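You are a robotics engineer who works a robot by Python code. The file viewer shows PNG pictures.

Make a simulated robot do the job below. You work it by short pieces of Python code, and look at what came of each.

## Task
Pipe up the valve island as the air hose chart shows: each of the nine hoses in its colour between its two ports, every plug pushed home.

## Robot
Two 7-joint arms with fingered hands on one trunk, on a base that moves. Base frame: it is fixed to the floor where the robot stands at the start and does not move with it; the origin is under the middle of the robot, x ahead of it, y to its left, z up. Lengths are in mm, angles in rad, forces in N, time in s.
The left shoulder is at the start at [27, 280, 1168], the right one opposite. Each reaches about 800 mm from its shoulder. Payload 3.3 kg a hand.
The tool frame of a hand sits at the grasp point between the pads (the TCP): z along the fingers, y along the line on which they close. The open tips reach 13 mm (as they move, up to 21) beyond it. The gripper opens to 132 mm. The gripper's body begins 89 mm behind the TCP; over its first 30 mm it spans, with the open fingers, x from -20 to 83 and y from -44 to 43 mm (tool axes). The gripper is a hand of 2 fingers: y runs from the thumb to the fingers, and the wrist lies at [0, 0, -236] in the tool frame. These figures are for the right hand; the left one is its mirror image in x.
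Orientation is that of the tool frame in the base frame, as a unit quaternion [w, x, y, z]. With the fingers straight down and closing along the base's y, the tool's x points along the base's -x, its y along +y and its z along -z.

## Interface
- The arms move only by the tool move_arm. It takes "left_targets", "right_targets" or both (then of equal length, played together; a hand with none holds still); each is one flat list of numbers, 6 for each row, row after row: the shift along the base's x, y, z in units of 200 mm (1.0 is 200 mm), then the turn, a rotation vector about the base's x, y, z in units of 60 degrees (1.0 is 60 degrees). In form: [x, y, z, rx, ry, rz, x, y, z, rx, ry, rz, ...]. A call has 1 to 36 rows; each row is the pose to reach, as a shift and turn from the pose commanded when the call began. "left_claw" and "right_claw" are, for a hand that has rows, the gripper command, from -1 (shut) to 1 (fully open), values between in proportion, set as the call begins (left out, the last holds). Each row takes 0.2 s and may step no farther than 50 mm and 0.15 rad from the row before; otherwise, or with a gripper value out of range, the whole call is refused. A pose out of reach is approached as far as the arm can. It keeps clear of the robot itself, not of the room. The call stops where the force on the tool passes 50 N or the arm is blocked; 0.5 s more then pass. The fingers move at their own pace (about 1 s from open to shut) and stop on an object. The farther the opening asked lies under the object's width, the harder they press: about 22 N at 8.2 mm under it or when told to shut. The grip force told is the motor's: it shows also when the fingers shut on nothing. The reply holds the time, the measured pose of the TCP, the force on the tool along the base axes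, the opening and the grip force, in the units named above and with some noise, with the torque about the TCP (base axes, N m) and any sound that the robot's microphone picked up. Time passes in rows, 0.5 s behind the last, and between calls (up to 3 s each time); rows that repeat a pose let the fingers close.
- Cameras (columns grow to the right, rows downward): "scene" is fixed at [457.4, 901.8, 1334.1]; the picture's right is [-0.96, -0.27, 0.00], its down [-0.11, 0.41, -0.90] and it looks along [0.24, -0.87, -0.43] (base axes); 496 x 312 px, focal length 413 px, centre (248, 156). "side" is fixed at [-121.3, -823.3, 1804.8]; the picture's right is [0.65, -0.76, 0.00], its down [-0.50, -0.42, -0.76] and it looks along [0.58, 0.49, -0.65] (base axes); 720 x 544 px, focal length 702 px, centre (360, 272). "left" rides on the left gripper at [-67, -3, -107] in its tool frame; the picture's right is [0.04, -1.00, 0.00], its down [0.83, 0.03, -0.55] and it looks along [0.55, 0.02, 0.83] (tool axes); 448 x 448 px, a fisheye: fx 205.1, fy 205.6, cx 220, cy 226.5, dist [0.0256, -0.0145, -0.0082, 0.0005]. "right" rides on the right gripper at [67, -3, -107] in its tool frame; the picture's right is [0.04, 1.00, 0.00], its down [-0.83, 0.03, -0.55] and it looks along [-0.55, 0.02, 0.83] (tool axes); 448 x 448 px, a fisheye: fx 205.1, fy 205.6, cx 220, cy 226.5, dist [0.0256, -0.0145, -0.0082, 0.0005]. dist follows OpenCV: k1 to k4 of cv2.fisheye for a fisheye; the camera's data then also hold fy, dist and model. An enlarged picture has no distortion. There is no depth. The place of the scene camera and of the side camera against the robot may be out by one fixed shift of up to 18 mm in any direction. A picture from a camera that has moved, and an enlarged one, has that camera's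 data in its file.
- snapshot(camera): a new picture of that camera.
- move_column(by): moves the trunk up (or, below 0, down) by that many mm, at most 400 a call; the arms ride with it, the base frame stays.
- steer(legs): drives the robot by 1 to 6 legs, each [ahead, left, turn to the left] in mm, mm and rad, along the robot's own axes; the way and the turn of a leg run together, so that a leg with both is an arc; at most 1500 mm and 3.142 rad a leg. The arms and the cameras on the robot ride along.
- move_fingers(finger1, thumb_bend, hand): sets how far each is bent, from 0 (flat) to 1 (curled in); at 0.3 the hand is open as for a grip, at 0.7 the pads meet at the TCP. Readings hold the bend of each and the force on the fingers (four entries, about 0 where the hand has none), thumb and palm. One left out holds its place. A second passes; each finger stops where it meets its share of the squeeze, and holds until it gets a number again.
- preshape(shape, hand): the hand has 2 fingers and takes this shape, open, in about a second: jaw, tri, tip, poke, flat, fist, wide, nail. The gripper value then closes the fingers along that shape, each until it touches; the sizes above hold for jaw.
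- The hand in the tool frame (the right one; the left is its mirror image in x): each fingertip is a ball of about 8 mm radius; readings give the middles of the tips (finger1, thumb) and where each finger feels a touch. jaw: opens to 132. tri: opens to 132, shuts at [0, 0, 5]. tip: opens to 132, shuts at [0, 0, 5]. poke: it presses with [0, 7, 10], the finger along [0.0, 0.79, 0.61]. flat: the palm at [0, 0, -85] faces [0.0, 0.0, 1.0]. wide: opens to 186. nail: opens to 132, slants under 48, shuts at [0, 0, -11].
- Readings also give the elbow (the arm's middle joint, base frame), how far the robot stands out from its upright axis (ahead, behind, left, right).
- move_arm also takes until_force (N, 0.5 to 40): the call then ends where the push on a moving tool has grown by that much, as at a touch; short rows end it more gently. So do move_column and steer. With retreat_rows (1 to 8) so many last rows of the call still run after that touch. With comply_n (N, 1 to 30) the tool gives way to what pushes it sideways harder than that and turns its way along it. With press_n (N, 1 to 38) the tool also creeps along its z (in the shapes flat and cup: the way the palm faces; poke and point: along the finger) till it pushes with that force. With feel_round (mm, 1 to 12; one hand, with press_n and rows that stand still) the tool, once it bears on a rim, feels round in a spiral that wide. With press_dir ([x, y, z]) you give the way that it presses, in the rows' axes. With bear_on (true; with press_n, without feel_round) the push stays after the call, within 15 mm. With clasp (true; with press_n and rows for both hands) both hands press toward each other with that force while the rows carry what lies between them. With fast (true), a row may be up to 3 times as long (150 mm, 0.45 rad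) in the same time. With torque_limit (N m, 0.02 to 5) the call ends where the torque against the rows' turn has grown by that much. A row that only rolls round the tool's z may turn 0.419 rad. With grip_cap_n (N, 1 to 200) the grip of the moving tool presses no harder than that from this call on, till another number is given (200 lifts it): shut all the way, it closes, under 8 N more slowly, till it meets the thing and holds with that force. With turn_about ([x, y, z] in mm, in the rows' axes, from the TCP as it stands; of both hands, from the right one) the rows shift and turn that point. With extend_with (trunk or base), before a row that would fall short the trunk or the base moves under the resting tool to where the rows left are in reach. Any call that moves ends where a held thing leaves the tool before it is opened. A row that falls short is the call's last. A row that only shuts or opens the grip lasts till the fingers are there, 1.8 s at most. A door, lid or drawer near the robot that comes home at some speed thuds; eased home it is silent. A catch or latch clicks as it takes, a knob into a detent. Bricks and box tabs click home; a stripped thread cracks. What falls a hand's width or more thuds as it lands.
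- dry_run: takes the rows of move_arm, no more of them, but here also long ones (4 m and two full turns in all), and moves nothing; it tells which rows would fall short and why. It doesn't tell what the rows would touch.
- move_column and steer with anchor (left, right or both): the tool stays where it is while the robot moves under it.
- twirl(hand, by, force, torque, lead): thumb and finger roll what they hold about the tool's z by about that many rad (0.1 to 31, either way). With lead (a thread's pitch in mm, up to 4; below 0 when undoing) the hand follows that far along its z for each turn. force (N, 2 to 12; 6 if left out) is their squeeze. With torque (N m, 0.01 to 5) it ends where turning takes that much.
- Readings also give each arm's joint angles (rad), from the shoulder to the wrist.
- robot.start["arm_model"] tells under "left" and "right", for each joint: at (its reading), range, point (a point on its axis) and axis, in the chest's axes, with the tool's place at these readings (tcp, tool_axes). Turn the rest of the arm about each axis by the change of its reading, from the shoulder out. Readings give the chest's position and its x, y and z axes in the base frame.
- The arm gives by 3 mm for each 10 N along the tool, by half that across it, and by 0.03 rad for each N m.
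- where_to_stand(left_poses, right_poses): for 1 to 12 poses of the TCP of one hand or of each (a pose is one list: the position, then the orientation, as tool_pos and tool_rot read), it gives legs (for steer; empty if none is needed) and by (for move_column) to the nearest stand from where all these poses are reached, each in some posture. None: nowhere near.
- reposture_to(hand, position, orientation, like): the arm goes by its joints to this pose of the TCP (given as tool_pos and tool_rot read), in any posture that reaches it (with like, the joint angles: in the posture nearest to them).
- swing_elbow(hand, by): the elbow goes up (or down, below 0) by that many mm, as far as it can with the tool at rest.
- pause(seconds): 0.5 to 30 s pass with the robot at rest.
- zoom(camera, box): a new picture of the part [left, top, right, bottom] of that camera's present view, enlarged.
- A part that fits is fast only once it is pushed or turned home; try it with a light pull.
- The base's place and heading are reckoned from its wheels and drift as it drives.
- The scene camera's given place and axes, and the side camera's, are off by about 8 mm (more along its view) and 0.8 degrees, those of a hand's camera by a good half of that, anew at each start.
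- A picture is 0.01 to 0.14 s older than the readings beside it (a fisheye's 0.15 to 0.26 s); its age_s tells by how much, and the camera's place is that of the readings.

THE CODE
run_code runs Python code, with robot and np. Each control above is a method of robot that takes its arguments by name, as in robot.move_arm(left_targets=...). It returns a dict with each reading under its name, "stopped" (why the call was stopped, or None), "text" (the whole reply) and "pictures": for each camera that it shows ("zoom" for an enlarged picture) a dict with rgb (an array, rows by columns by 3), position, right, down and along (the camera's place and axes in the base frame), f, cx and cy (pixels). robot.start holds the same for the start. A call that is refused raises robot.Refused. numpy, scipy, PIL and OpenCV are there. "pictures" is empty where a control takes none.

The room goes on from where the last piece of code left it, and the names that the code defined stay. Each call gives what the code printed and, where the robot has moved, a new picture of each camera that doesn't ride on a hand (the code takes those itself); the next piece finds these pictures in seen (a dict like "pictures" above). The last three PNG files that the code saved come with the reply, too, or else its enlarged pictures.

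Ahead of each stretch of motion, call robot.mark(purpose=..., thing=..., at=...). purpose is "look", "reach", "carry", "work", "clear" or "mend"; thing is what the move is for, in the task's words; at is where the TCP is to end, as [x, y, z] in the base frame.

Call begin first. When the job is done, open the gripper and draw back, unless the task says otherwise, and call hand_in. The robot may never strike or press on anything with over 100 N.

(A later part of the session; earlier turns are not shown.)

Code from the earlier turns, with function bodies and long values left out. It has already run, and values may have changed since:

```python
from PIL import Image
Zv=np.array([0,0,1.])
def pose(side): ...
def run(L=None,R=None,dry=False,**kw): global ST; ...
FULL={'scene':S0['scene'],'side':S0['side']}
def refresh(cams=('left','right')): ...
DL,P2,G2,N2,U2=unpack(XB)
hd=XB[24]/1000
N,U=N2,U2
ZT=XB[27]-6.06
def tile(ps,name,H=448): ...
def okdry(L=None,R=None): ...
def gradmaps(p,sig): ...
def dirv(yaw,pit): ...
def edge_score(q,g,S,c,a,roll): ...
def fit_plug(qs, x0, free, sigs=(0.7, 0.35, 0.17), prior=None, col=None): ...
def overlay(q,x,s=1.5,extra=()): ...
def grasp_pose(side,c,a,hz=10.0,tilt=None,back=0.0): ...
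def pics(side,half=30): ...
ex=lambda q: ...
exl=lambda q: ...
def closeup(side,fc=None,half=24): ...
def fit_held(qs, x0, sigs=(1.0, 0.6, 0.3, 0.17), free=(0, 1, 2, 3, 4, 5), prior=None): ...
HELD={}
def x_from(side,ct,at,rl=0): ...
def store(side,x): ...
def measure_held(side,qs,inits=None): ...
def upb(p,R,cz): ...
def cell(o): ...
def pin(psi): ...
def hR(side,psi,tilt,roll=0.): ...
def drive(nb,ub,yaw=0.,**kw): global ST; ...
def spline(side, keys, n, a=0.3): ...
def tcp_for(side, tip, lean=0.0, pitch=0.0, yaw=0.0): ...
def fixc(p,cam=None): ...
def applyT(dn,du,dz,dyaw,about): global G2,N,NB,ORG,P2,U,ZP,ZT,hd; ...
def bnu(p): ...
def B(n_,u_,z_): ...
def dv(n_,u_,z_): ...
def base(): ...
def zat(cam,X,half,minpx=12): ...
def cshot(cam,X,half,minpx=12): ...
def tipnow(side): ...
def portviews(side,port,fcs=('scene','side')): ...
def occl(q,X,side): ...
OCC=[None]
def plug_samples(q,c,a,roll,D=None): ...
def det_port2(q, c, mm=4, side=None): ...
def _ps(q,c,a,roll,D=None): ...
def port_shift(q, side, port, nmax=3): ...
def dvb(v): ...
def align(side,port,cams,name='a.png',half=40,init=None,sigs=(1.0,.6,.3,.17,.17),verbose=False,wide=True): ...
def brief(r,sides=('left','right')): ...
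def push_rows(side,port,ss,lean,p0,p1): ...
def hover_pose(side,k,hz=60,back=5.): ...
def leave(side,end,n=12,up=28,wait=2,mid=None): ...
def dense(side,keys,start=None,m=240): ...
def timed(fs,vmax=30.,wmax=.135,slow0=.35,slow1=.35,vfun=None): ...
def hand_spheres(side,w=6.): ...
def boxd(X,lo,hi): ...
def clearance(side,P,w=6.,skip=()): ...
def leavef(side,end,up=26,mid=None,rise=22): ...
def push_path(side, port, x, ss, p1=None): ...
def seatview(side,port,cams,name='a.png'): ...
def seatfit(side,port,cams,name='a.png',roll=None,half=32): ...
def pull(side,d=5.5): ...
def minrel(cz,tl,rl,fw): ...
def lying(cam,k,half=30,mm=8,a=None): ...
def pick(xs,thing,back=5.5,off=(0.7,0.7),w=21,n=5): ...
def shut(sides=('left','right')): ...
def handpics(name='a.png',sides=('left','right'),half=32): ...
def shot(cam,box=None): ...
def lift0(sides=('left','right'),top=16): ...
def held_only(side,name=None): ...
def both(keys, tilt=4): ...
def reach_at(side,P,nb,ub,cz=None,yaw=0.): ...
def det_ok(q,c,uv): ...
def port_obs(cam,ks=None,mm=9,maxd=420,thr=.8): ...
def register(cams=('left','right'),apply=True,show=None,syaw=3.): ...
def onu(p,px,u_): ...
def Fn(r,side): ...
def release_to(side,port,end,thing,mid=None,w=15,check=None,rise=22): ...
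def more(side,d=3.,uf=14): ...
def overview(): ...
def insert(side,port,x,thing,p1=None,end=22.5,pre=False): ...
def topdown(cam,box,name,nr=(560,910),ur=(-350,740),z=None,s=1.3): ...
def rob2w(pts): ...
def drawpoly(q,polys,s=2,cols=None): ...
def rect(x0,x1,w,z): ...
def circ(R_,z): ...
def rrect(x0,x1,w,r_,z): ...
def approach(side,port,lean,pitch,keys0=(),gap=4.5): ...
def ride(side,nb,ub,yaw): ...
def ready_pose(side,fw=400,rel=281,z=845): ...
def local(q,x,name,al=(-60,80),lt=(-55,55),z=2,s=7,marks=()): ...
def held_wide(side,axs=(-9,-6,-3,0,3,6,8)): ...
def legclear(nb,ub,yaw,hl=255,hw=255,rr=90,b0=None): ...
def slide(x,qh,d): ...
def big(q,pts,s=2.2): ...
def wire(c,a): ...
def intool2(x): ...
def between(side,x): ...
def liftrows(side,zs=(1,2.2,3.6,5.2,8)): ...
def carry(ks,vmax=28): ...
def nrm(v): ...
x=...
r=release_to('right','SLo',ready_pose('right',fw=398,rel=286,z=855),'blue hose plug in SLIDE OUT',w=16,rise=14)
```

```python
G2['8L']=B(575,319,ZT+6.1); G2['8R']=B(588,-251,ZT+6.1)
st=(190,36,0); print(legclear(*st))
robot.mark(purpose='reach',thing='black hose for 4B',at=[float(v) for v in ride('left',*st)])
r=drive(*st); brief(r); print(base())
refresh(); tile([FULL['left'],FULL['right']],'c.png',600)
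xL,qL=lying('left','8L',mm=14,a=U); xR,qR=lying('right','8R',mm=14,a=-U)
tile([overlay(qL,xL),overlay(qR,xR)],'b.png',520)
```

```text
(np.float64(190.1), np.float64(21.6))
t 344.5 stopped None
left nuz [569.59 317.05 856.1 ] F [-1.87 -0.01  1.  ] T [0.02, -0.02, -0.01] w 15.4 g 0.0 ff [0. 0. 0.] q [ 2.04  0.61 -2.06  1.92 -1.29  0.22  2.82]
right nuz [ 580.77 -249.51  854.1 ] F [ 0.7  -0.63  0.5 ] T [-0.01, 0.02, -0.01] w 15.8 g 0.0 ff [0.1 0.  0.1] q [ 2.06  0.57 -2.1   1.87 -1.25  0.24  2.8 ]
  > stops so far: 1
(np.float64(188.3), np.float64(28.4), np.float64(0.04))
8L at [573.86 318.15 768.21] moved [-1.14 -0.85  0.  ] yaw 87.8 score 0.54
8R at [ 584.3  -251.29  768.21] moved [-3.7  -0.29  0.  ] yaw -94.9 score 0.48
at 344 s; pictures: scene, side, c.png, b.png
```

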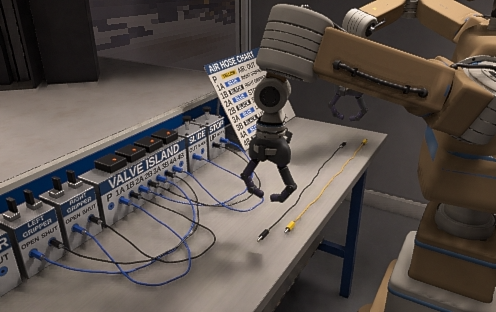

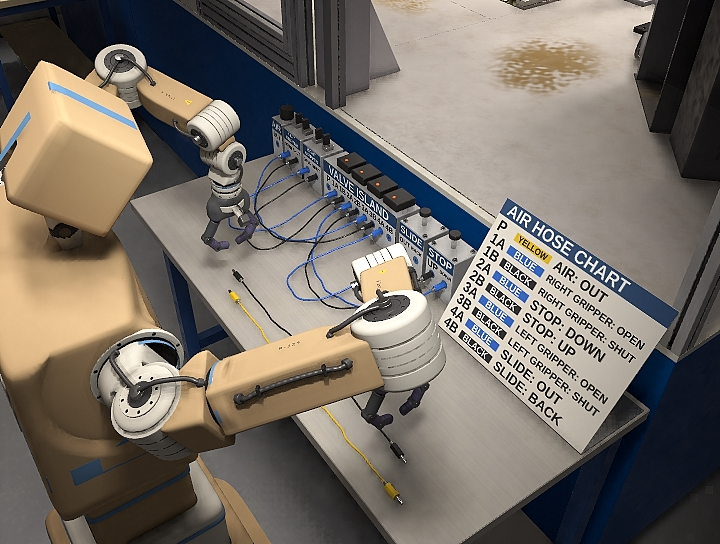

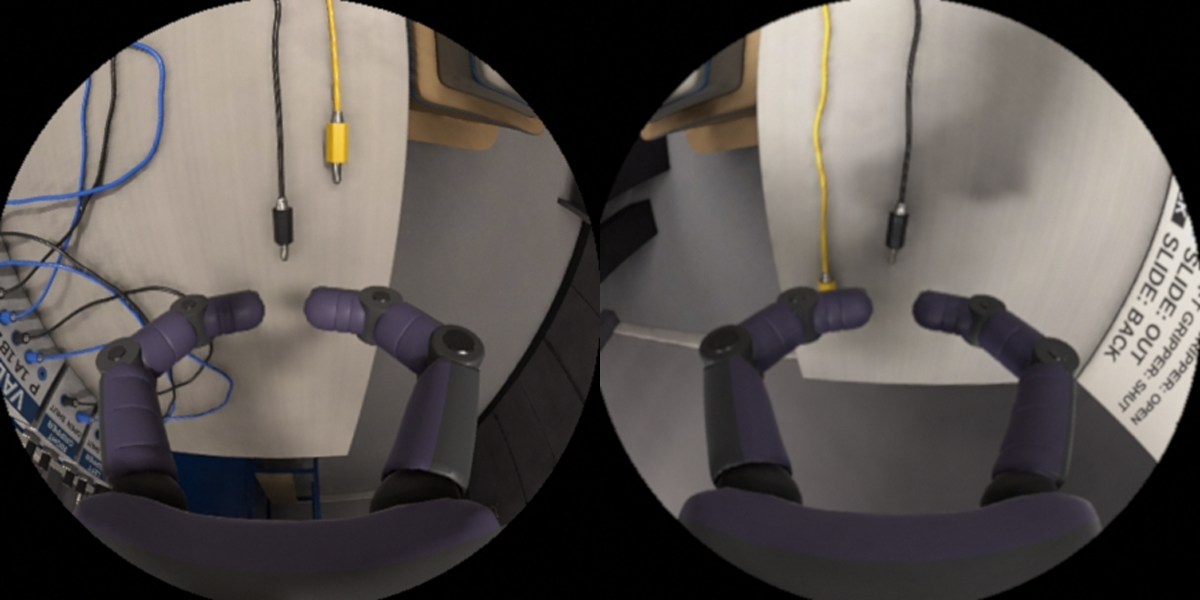

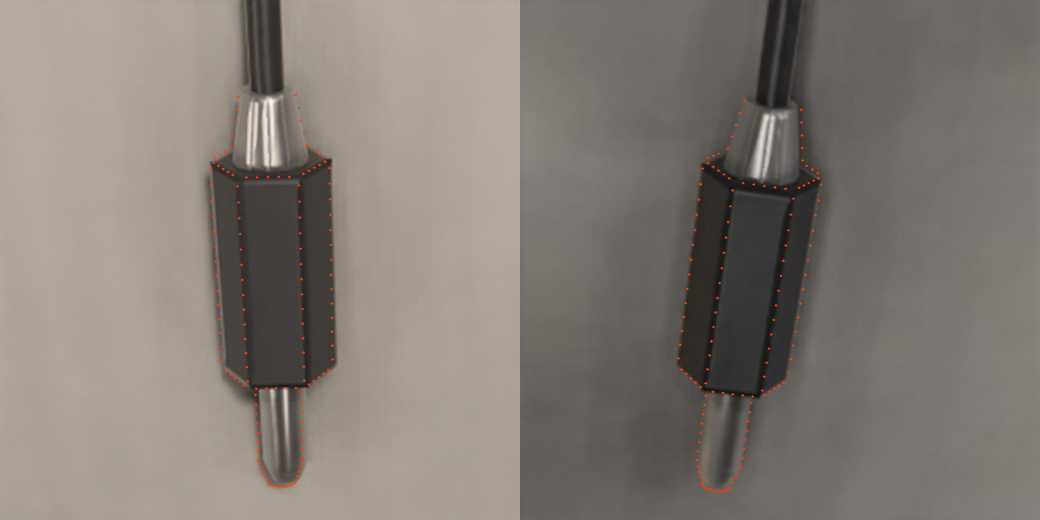

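```python
r=pick({'left':xL,'right':xR},'black hose for 4B',back=6.3,off=(-0.4,-0.8),w=20.5,n=7)
handpics()
```

```text
left {}
right {}
left off target [ 0.81  0.17 -0.14]
right off target [-0.8   0.09  0.96]
t 347.1 stopped None
left nuz [572.96 313.95 757.  ] F [-0.06 -0.02  0.87] T [0.01, 0.02, 0.01] w 20.6 g 0.1 ff [1.6 1.5 0.1] q [ 1.78  0.55 -2.14  1.79 -1.13  0.01  2.74]
right nuz [ 584.17 -246.47  757.2 ] F [ 0.09 -0.41  1.14] T [0.02, -0.04, 0.02] w 19.4 g 0.0 ff [1.1 1.7 0. ] q [ 1.77  0.52 -2.12  1.73 -1.15  0.04  2.84]
  > stops so far: 1
at 347 s; pictures: scene, side, a.png
```

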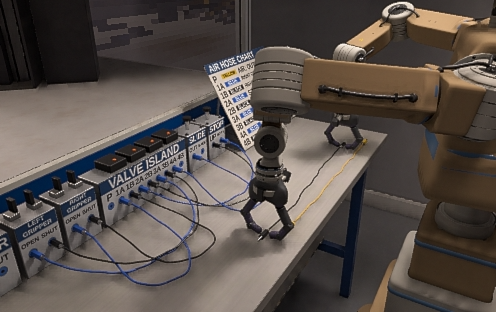

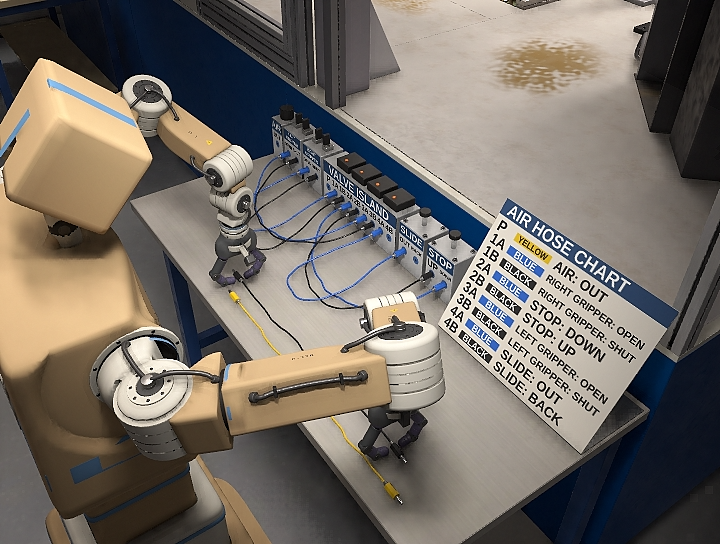

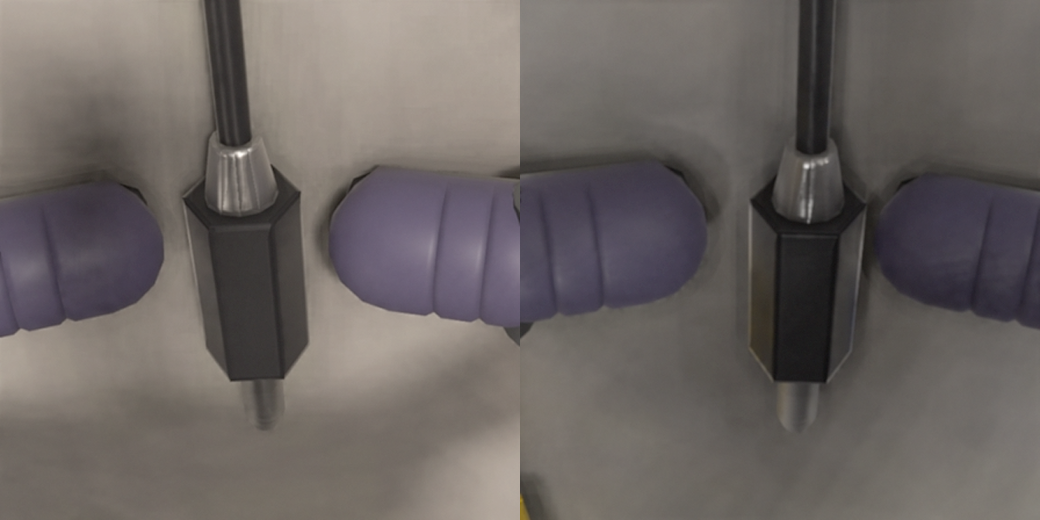

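```python
r=shut()
if all(3<r[s+'_grip_width']<11.5 for s in ('left','right')):
    robot.mark(purpose='carry',thing='black hose for 4B',at=[float(v) for v in pose('left')[0]+Zv*8])
    r=run(liftrows('left'),liftrows('right')); brief(r)
ims=[held_only(s) for s in ('left','right')]; tile(ims,'a.png',520)
```

```text
t 348.6 stopped None
left nuz [572.77 313.9  757.4 ] F [-0.13 -0.12  3.57] T [-0.07, 0.0, -0.01] w 9.1 g 22.0 ff [19.1 18.8  0.1] q [ 1.78  0.55 -2.14  1.79 -1.13  0.01  2.74]
right nuz [ 584.25 -246.76  756.7 ] F [0.26 0.14 2.48] T [0.0, -0.04, 0.0] w 8.9 g 18.9 ff [13.7 13.1  0. ] q [ 1.77  0.52 -2.12  1.72 -1.15  0.04  2.83]
  > stops so far: 1
t 350.1 stopped None
left nuz [570.7  312.38 763.1 ] F [ 0.33 -0.43  0.6 ] T [0.0, -0.04, 0.02] w 7.8 g 22.1 ff [17.7 17.1  0. ] q [ 1.8   0.55 -2.13  1.81 -1.15  0.01  2.76]
right nuz [ 580.84 -243.88  763.9 ] F [0.65 0.29 0.5 ] T [0.02, 0.02, -0.01] w 7.4 g 22.2 ff [16.5 16.1  0. ] q [ 1.79  0.53 -2.11  1.75 -1.17  0.04  2.86]
  > stops so far: 1
score 0.53 left in tool: centre [ 7.04  0.1  -8.61] ahead 7.0 rel tilt 1.5 rel yaw 0.3 roll 2.4 tip [36.03  0.23 -7.86]
score 0.5 right in tool: centre [-8.45 -0.63 -8.48] ahead 8.5 rel tilt 1.8 rel yaw -0.6 roll 2.4 tip [-37.44  -0.94  -7.55]
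at 350 s; pictures: scene, side, a.png
```

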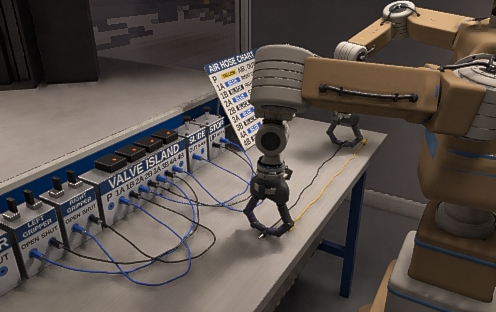

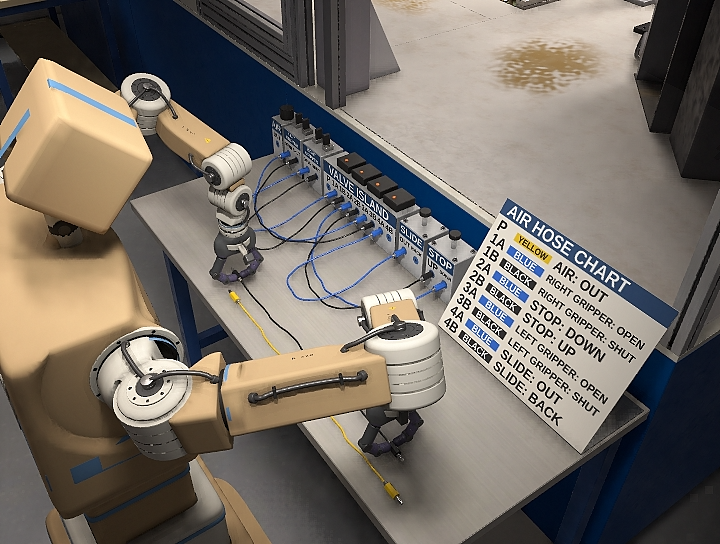

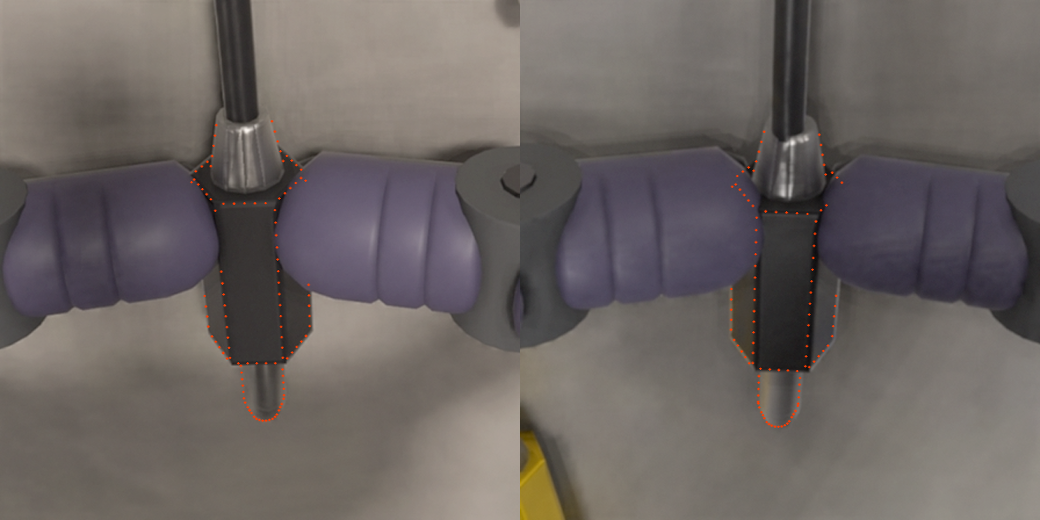

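```python
fL=dense('left',[(.3,B(582,305,802),hR('left',82,4)),(.62,B(580,286,868),hR('left',62,4)),(1,B(556,250,950),hR('left',40,4))])
fR=dense('right',[(.3,B(590,-236,802),hR('right',-85,4)),(.62,B(584,-214,868),hR('right',-63,4)),(1,B(556,-170,950),hR('right',-40,4))])
PL,PR=timed([fL,fR],vmax=30,slow0=.25); print(len(PL),[round(float(np.linalg.norm(a[0]-b[0]))) for a,b in zip(PL,PR)])
for l in (-7,-8,-9,-10,-12): print(l,clearance('right',[tcp_for('right',P2['SLb']+N*16.5,l,2.5)],6,skip=['SLo']),clearance('right',[tcp_for('right',P2['SLb']+N*16.5,l,2.5)],15,skip=['STu']))
for ub in (190,205,220): print(ub,[reach_at('right',tcp_for('right',P2['SLb']+N*s,-9,2.5),350,ub) for s in (-5,22)])
if okdry(PL,PR):
    robot.mark(purpose='carry',thing='black hose for 4B',at=[float(v) for v in PL[-1][0]])
    r=run(PL,PR); brief(r)
    st=(350,212,0); print(legclear(*st))
    if r['stopped'] is None and min(r['left_grip_width'],r['right_grip_width'])>2:
        robot.mark(purpose='carry',thing='black hose for 4B',at=[float(v) for v in ride('right',*st)])
        r=drive(*st); brief(r,()); print(base())
        ob=register(show='c.png',syaw=6.); print(base())
    ims=[held_only(s) for s in ('left','right')]; tile(ims,'a.png',420)
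    tile([FULL['left'],FULL['right']],'b.png',600)
```

```text
10 [554, 549, 538, 526, 512, 495, 474, 451, 432, 420]
-7 {'box': (6.1, 0), 'knob': (23.7, 0), 'plug': (3.7, 0)} {'box': (6.1, 0), 'knob': (23.7, 0), 'plug': (1.8, 0)}
-8 {'box': (5.7, 0), 'knob': (23.6, 0), 'plug': (3.1, 0)} {'box': (5.7, 0), 'knob': (23.6, 0), 'plug': (2.5, 0)}
-9 {'box': (5.3, 0), 'knob': (23.6, 0), 'plug': (2.4, 0)} {'box': (5.3, 0), 'knob': (23.6, 0), 'plug': (3.2, 0)}
-10 {'box': (4.9, 0), 'knob': (23.6, 0), 'plug': (1.7, 0)} {'box': (4.9, 0), 'knob': (23.6, 0), 'plug': (3.9, 0)}
-12 {'box': (4.1, 0), 'knob': (23.5, 0), 'plug': (0.5, 0)} {'box': (4.1, 0), 'knob': (23.5, 0), 'plug': (5.2, 0)}
190 [(0.0, 0.31, 0.86), (0.0, 0.23, 0.55)]
205 [(0.0, 0.31, 0.92), (0.0, 0.28, 0.58)]
220 [(0.0, 0.31, 0.96), (0.0, 0.34, 0.62)]
t 352.6 stopped None
left nuz [556.72 248.66 950.8 ] F [ 0.47  0.55 -0.2 ] T [0.02, -0.01, -0.04] w 7.5 g 21.9 ff [17.7 17.5  0. ] q [ 2.34  0.44 -2.03  2.   -1.23  0.47  2.2 ]
right nuz [ 557.15 -171.18  950.7 ] F [ 0.07  0.12 -0.9 ] T [0.02, 0.01, 0.01] w 7.1 g 22.0 ff [16.6 16.4  0. ] q [ 2.32  0.41 -2.    1.98 -1.24  0.48  2.22]
  > stops so far: 1
(np.float64(215.3), np.float64(20.0))
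t 354.8 stopped None
  > stops so far: 1
(np.float64(350.3), np.float64(215.5), np.float64(-0.01))
register [('r', '4B'), ('r', 'SLb')] dn du dz [-1.87  2.32  0.01] yaw deg -0.0 rms 0.28
(np.float64(352.2), np.float64(213.2), np.float64(-0.01))
score 0.59 left in tool: centre [ 6.8   0.13 -8.7 ] ahead 6.8 rel tilt 0.3 rel yaw -0.1 roll 1.3 tip [35.8   0.08 -8.54]
score 0.58 right in tool: centre [-8.7  -0.49 -8.24] ahead 8.7 rel tilt 1.6 rel yaw -0.4 roll 3.2 tip [-37.69  -0.67  -7.45]
at 355 s; pictures: scene, side, c.png, a.png, b.png
```

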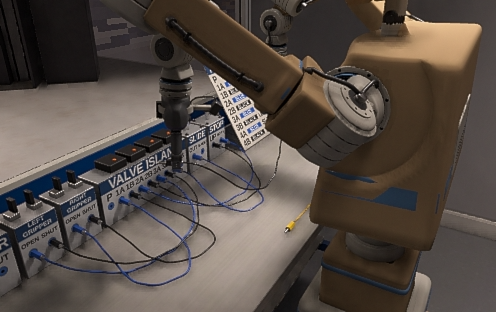

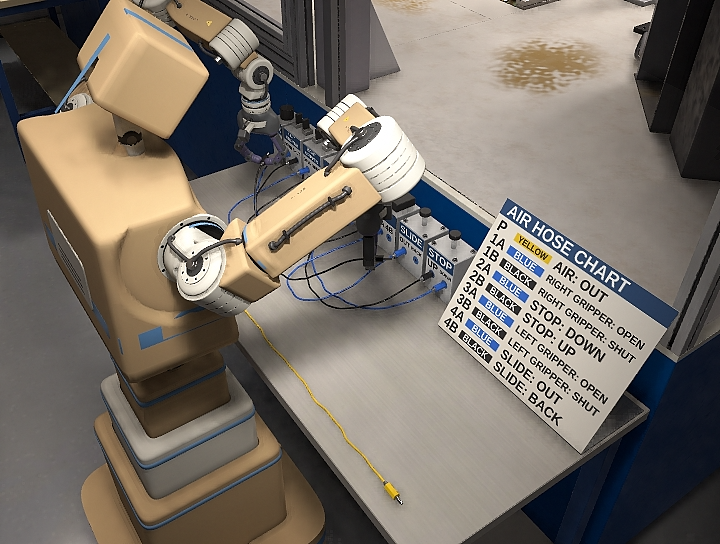

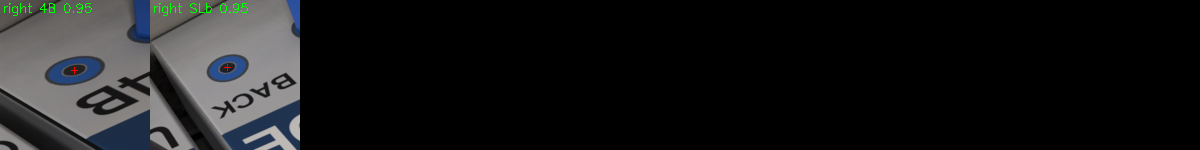

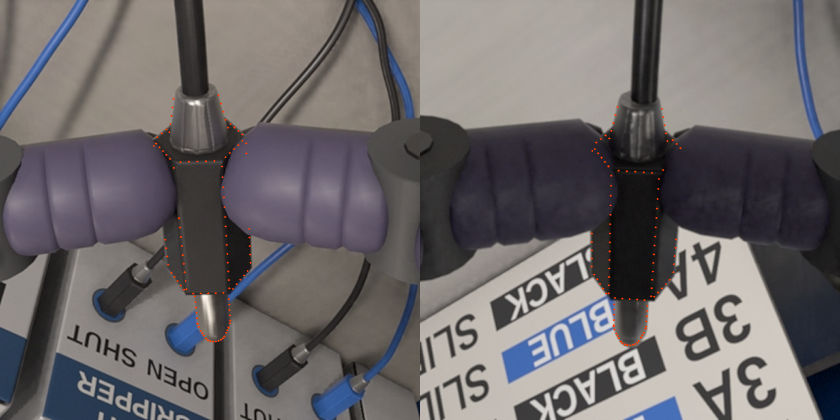

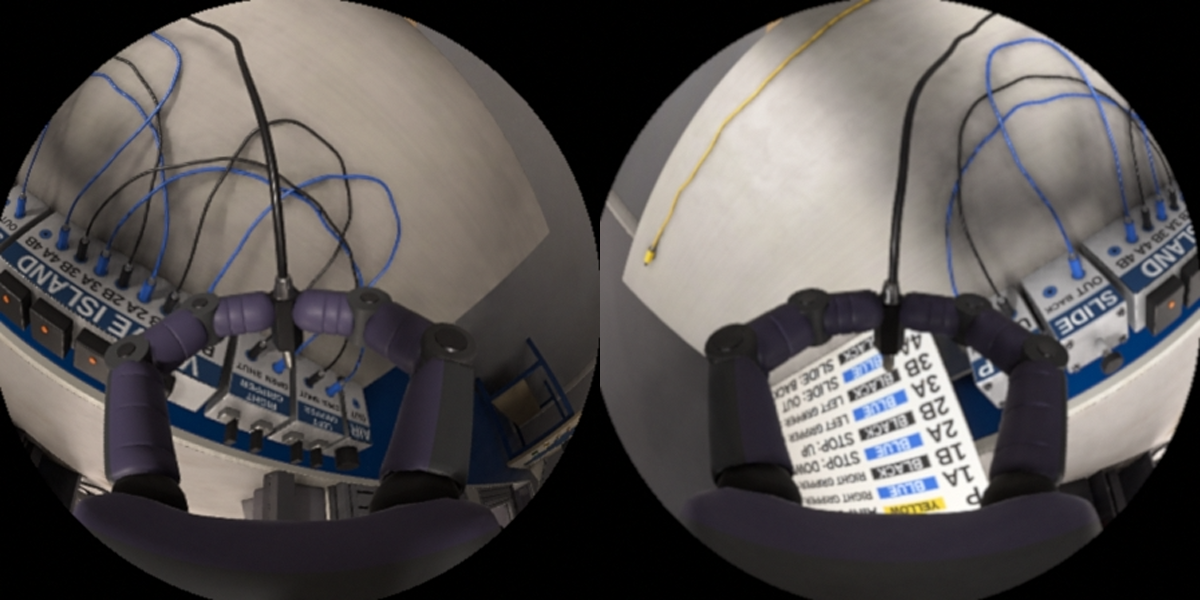

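```python
HELD['right']=(np.array([-8.6,-.55,-8.3]),nrm([-1,-.005,.018]),2.)
fR,gR=approach('right','SLb',-8.5,2.5,gap=5.5)
PR=timed([fR],vmax=28,slow1=.2)[0]; print(len(PR),clearance('right',PR))
if okdry(None,PR+[tcp_for('right',P2['SLb']+N*22,-8.5,2.5)]):
    robot.mark(purpose='carry',thing='black hose plug to SLIDE BACK',at=[float(v) for v in gR[0]])
    r=run(None,PR); brief(r,('right',))
    x,qs=align('right','SLb',['right','side'],'a.png',half=36)
    tile([overlay(zat('scene',P2['SLb']-N*24,34,10),None)],'b.png',400)
```

```text
11 {'plug': (9.1, 10)}
t 357.4 stopped None
right nuz [861.95 101.66 802.8 ] F [ 0.74  1.04 -0.8 ] T [0.0, 0.01, 0.0] w 7.1 g 21.9 ff [17.7 17.5  0. ] q [ 1.84  0.04 -2.23  1.11 -0.88  0.48  1.19]
  > stops so far: 1
[('right', [('SLb', [-0.7, 0.16], 0.66)]), ('side', [])]
    0.468 tip-port [-8.5  -0.28  3.63] yaw 0.4 pitch 1.3
    0.468 tip-port [-8.48 -0.29  3.64] yaw 0.4 pitch 1.4
    0.468 tip-port [-8.49 -0.28  3.64] yaw 0.4 pitch 1.4
right in tool: centre [ -5.67   0.38 -11.85] ahead 5.7 rel tilt 2.0 rel yaw -0.2 roll 1.4 tip [-34.65   0.28 -10.83]
at 357 s; pictures: scene, side, a.png, b.png
```

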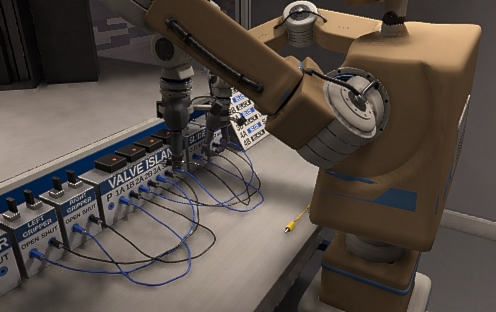

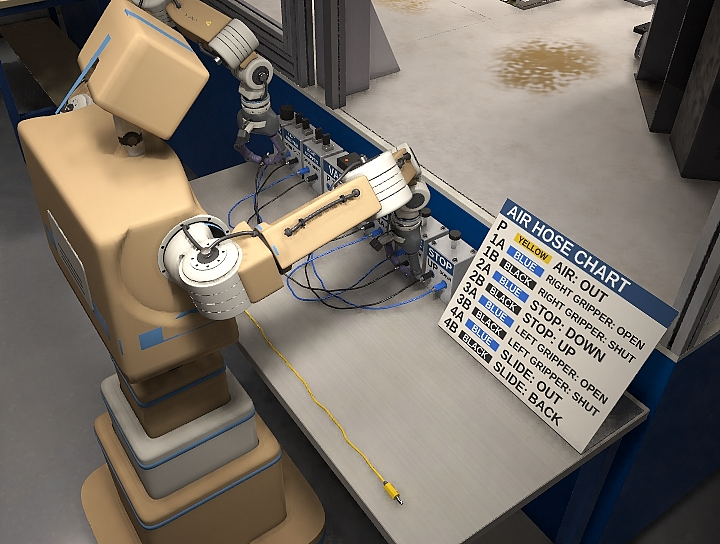

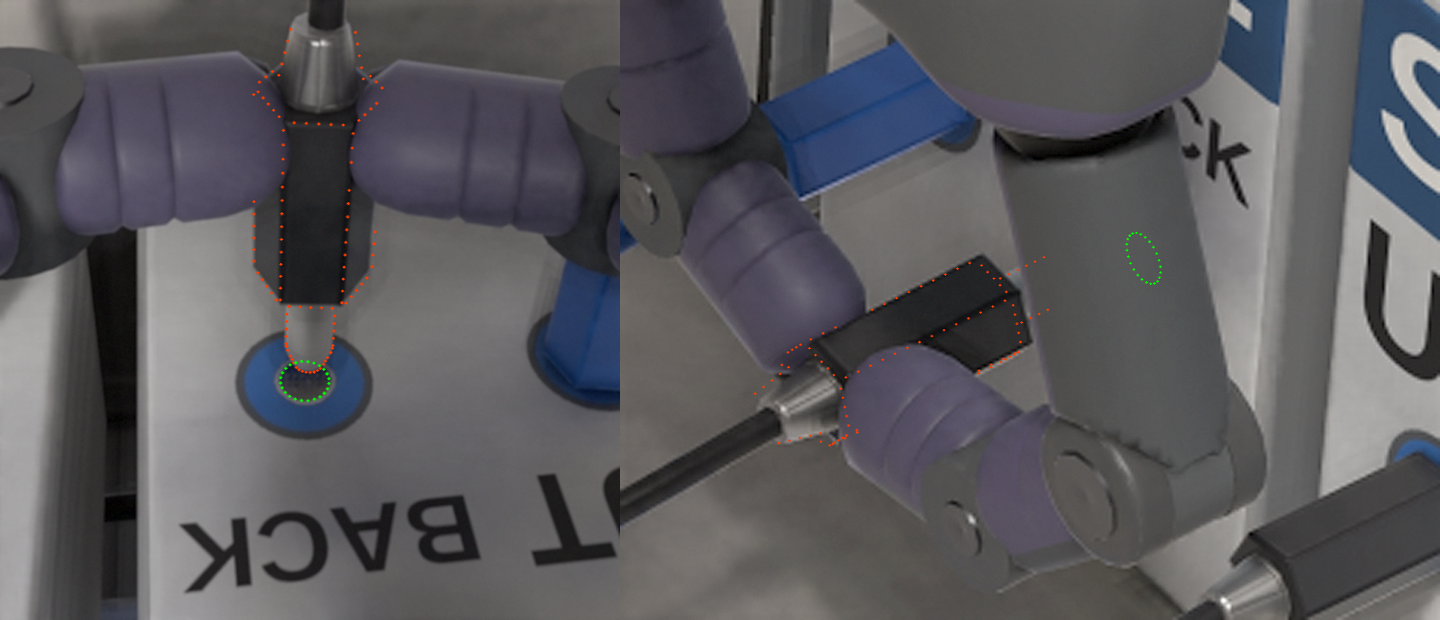

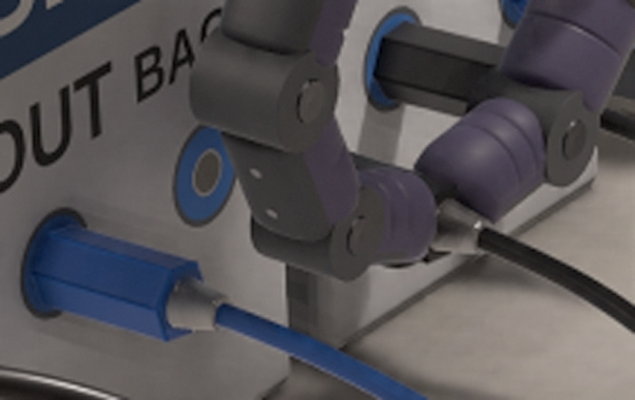

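```python
HELD['right']=(np.array([-8.0,-.3,-9.3]),nrm([-1,-.005,.018]),2.)
x,qs=align('right','SLb',['right','side','scene'],'a.png',half=34,verbose=True)
qh,qd,qf=qs
qz=dict(zat('side',P2['SLb']-N*24-U*8,34,8))
pts=[(wire(P2['STu']-N*13,N),(255,0,0)),(wire(P2['SLo']-N*13,N),(255,0,0)),(wire(x[:3],dirv(*np.radians(x[3:5]))),(255,255,0))]
Image.fromarray(big(qz,pts,2)).save('b.png')
qz=dict(zat('scene',P2['SLb']-N*24+U*10,32,8)); qz['position']=qf['position']
Image.fromarray(big(qz,pts,3)).save('c.png')
```

```text
[('right', [('SLb', [-0.7, 0.17], 0.68)]), ('side', []), ('scene', [('SLb', [0.33, 0.37], 0.58)])]
    0.421 tip-port [-8.38 -0.34  3.74] yaw -0.7 pitch 1.8
    0.419 tip-port [-8.38 -0.38  3.75] yaw -0.8 pitch 1.8
    0.414 tip-port [-8.42 -0.39  3.75] yaw -0.8 pitch 1.8
    0.414 tip-port [-8.41 -0.35  3.7 ] yaw -0.7 pitch 1.8
    0.413 tip-port [-8.32 -0.27  3.7 ] yaw -0.4 pitch 1.9
    0.404 tip-port [-8.09 -0.28  3.49] yaw -0.3 pitch 1.7
    0.403 tip-port [-8.09 -0.29  3.49] yaw -0.3 pitch 1.7
right in tool: centre [ -5.79   0.87 -11.65] ahead 5.8 rel tilt 1.4 rel yaw -1.2 roll 5.4 tip [-34.77   0.24 -10.95]
at 357 s; pictures: a.png, b.png, c.png
```

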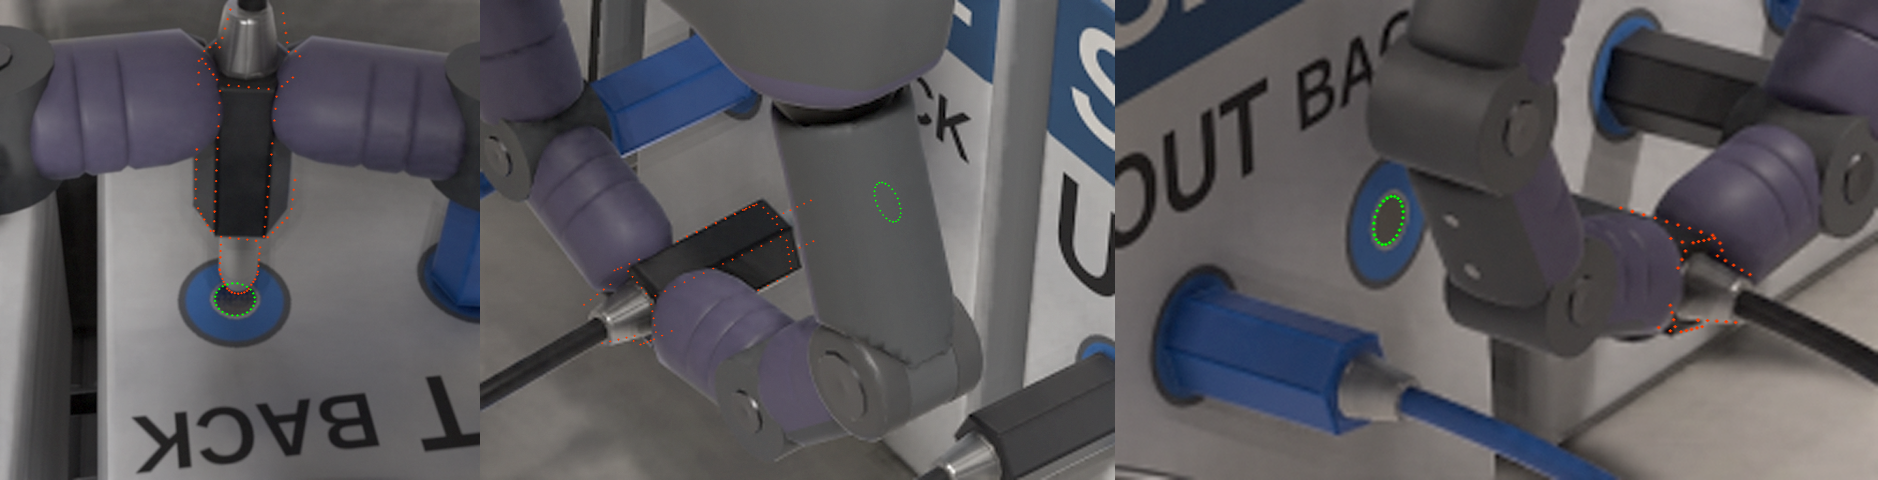

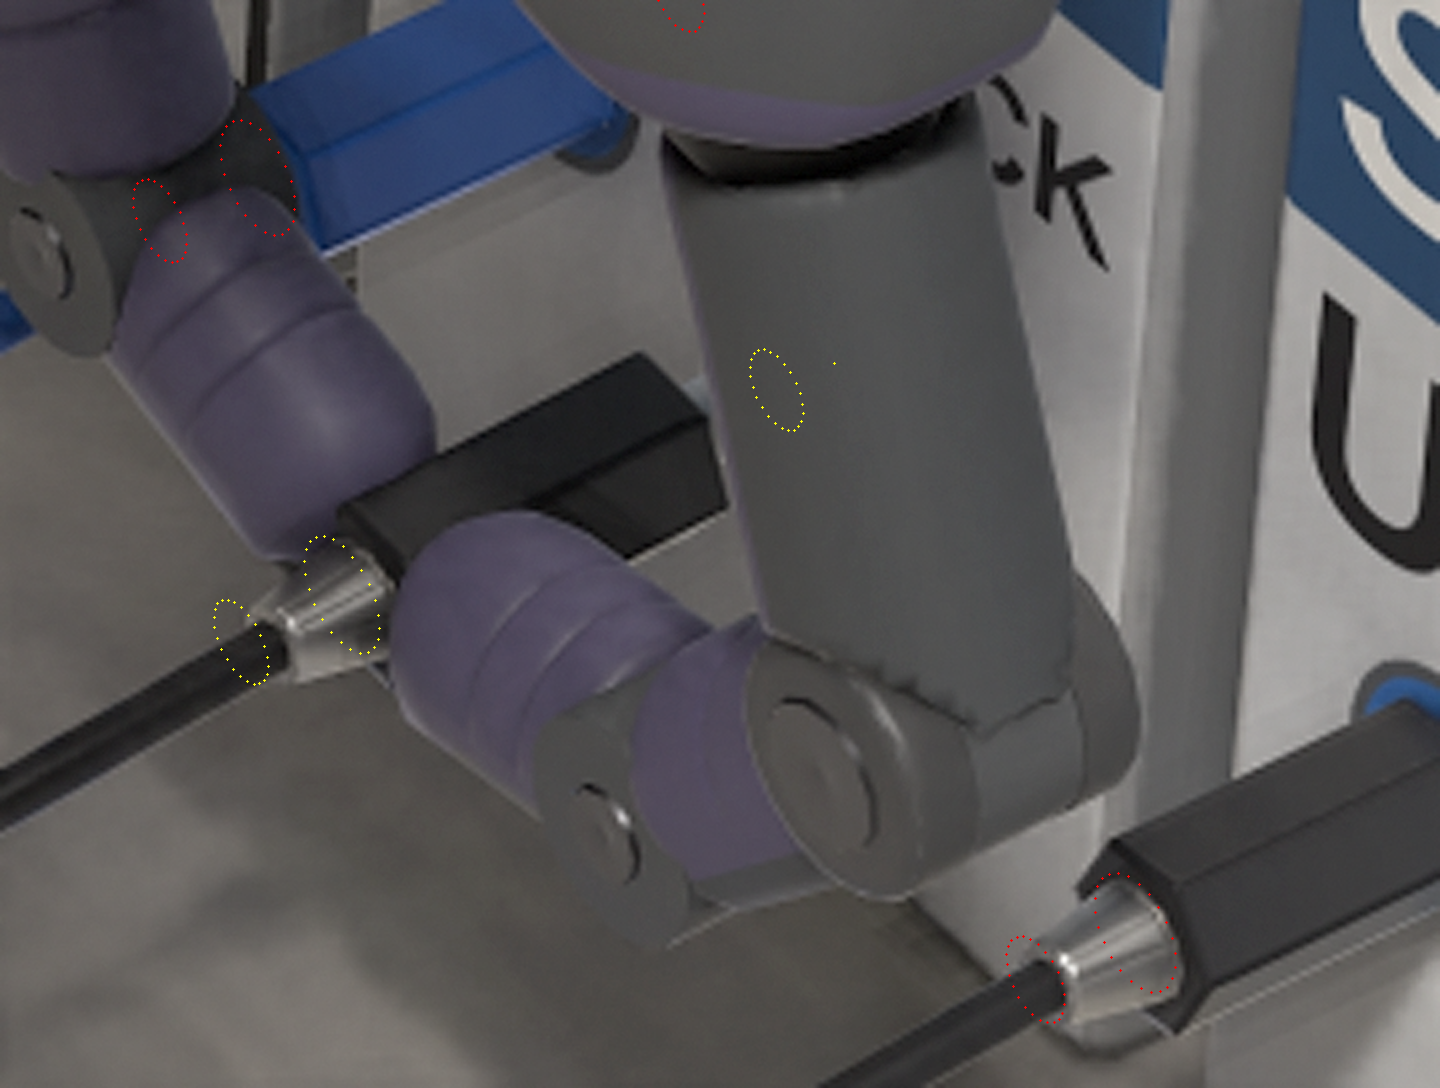

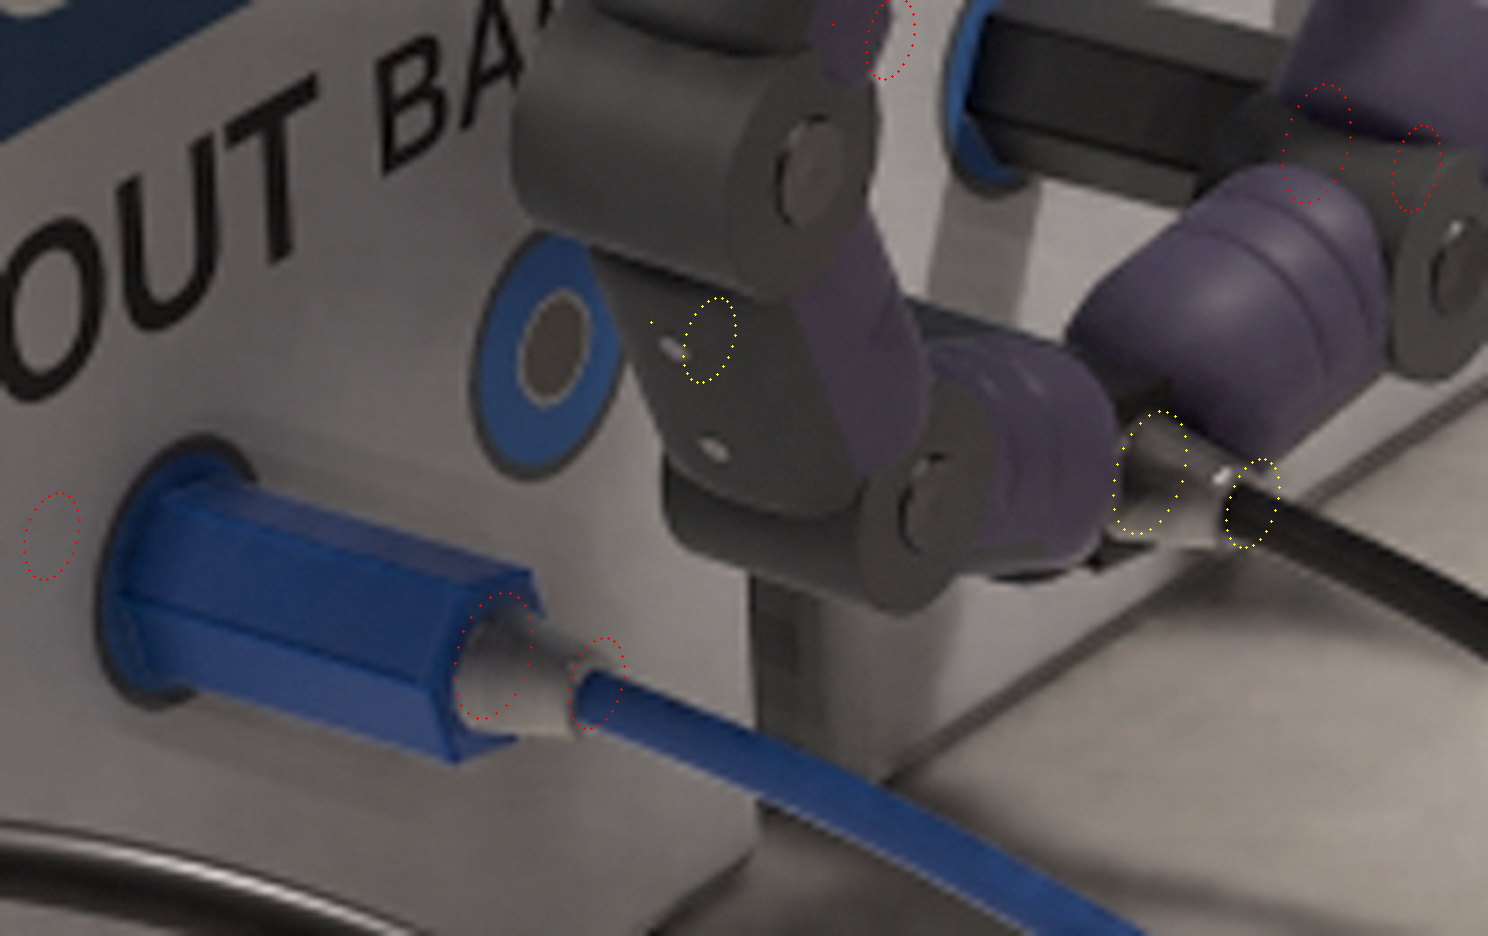

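```python
def rayscan(side,port,qs,x,yaw,pitch,ds=np.arange(-4,4.1,.5)):
    OCC[0]=side; y=x.copy(); y[3]=np.degrees(hd)+yaw; y[4]=pitch
    y,sc=fit_plug([qs[0]],y,[0,1,2,3,5],sigs=(.6,.3,.17)); a=dirv(*np.radians(y[3:5]))
    print('hand only',dvb(y[:3]+29*a-P2[port]),y[3]-np.degrees(hd),round(sc,2))
    gs=[gradmaps(q,max(.8,.25*q['f']/np.linalg.norm(q['position']-y[:3]))) for q in qs]; best=None
    for d in ds:
        z=slide(y,qs[0],d); s=[]
        for q,g in zip(qs,gs):
            S=plug_samples(q,z[:3],a,np.radians(z[5])); s.append(edge_score(q,g,S,z[:3],a,np.radians(z[5])))
        print(d,dvb(z[:3]+29*a-P2[port]),np.round(s,2))
        if best is None or sum(s[1:])>best[0]: best=(sum(s[1:]),z)
    OCC[0]=None; return best[1]
qd=dict(qd); qd['position']=qd['position']-.14*qd['right']-.14*qd['down']
y=rayscan('right','SLb',[qh,qd,qf],x,0.2,1.7)
```

```text
hand only [-7.5  -0.19  2.64] 0.2830855368406411 0.59
-4.0 [-10.12  -0.73   5.62] [0.49 0.23 0.26]
-3.5 [-9.79 -0.66  5.25] [0.52 0.32 0.22]
-3.0 [-9.46 -0.59  4.88] [0.54 0.36 0.23]
-2.5 [-9.14 -0.53  4.51] [0.57 0.36 0.25]
-2.0 [-8.81 -0.46  4.13] [0.59 0.4  0.23]
-1.5 [-8.48 -0.39  3.76] [0.61 0.35 0.25]
-1.0 [-8.16 -0.33  3.39] [0.62 0.29 0.26]
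-0.5 [-7.83 -0.26  3.02] [0.63 0.25 0.28]
0.0 [-7.5  -0.19  2.64] [0.63 0.21 0.34]
0.5 [-7.17 -0.13  2.27] [0.63 0.16 0.24]
1.0 [-6.85 -0.06  1.9 ] [0.63 0.14 0.2 ]
1.5 [-6.52  0.    1.53] [0.62 0.14 0.25]
2.0 [-6.19  0.07  1.15] [0.6  0.14 0.25]
2.5 [-5.87  0.14  0.78] [0.59 0.13 0.22]
3.0 [-5.54  0.2   0.41] [0.56 0.11 0.27]
3.5 [-5.21  0.27  0.04] [0.54 0.09 0.22]
4.0 [-4.89  0.34 -0.33] [0.51 0.1  0.17]
at 357 s; pictures: none, as the robot has not moved
```

```python
y=x.copy(); y[3]=np.degrees(hd)+.25; y[4]=1.7; y[:3]=P2['SLb']+dv(-7.55,-0.2,2.7)-29*dirv(*np.radians(y[3:5])); store('right',y)
r=insert('right','SLb',y,'black hose plug into SLIDE BACK',pre=True,p1=2.5); print(r.get('snap'),r.get('pull'))
seatview('right','SLb',['right','side','scene'])
```

```text
right in tool: centre [ -6.56   0.38 -10.68] ahead 6.6 rel tilt 1.6 rel yaw -0.3 roll 5.4 tip [-35.54   0.21  -9.85]
{'box': (3.1, 1), 'knob': (21.4, 1), 'plug': (1.5, 0)}
t 358.8 stopped None
right nuz [873.75 102.2  800.7 ] F [-3.08 -0.87 -1.8 ] T [0.01, -0.03, 0.0] w 7.0 g 22.1 ff [17.9 17.8  0. ] q [ 1.79  0.02 -2.2   1.   -0.92  0.48  1.12]
  > stops so far: 1
t 360.4 stopped None
right nuz [887.71 102.82 800.2 ] F [-13.37  -3.06   3.4 ] T [0.01, -0.09, -0.01] w 7.1 g 21.3 ff [22.4 21.6  0. ] q [ 1.77 -0.05 -2.26  0.84 -0.92  0.58  1.07]
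  > heard: snap
  > stops so far: 1
t 361.4 stopped None
right nuz [887.45 102.65 800.5 ] F [ 1.42 -0.28 -0.39] T [-0.03, 0.06, -0.01] w 6.8 g 22.2 ff [20.1 20.   0. ] q [ 1.78 -0.02 -2.24  0.89 -0.92  0.54  1.09]
  > stops so far: 1
True 1.4209769263386915
at 361 s; pictures: scene, side, a.png
```

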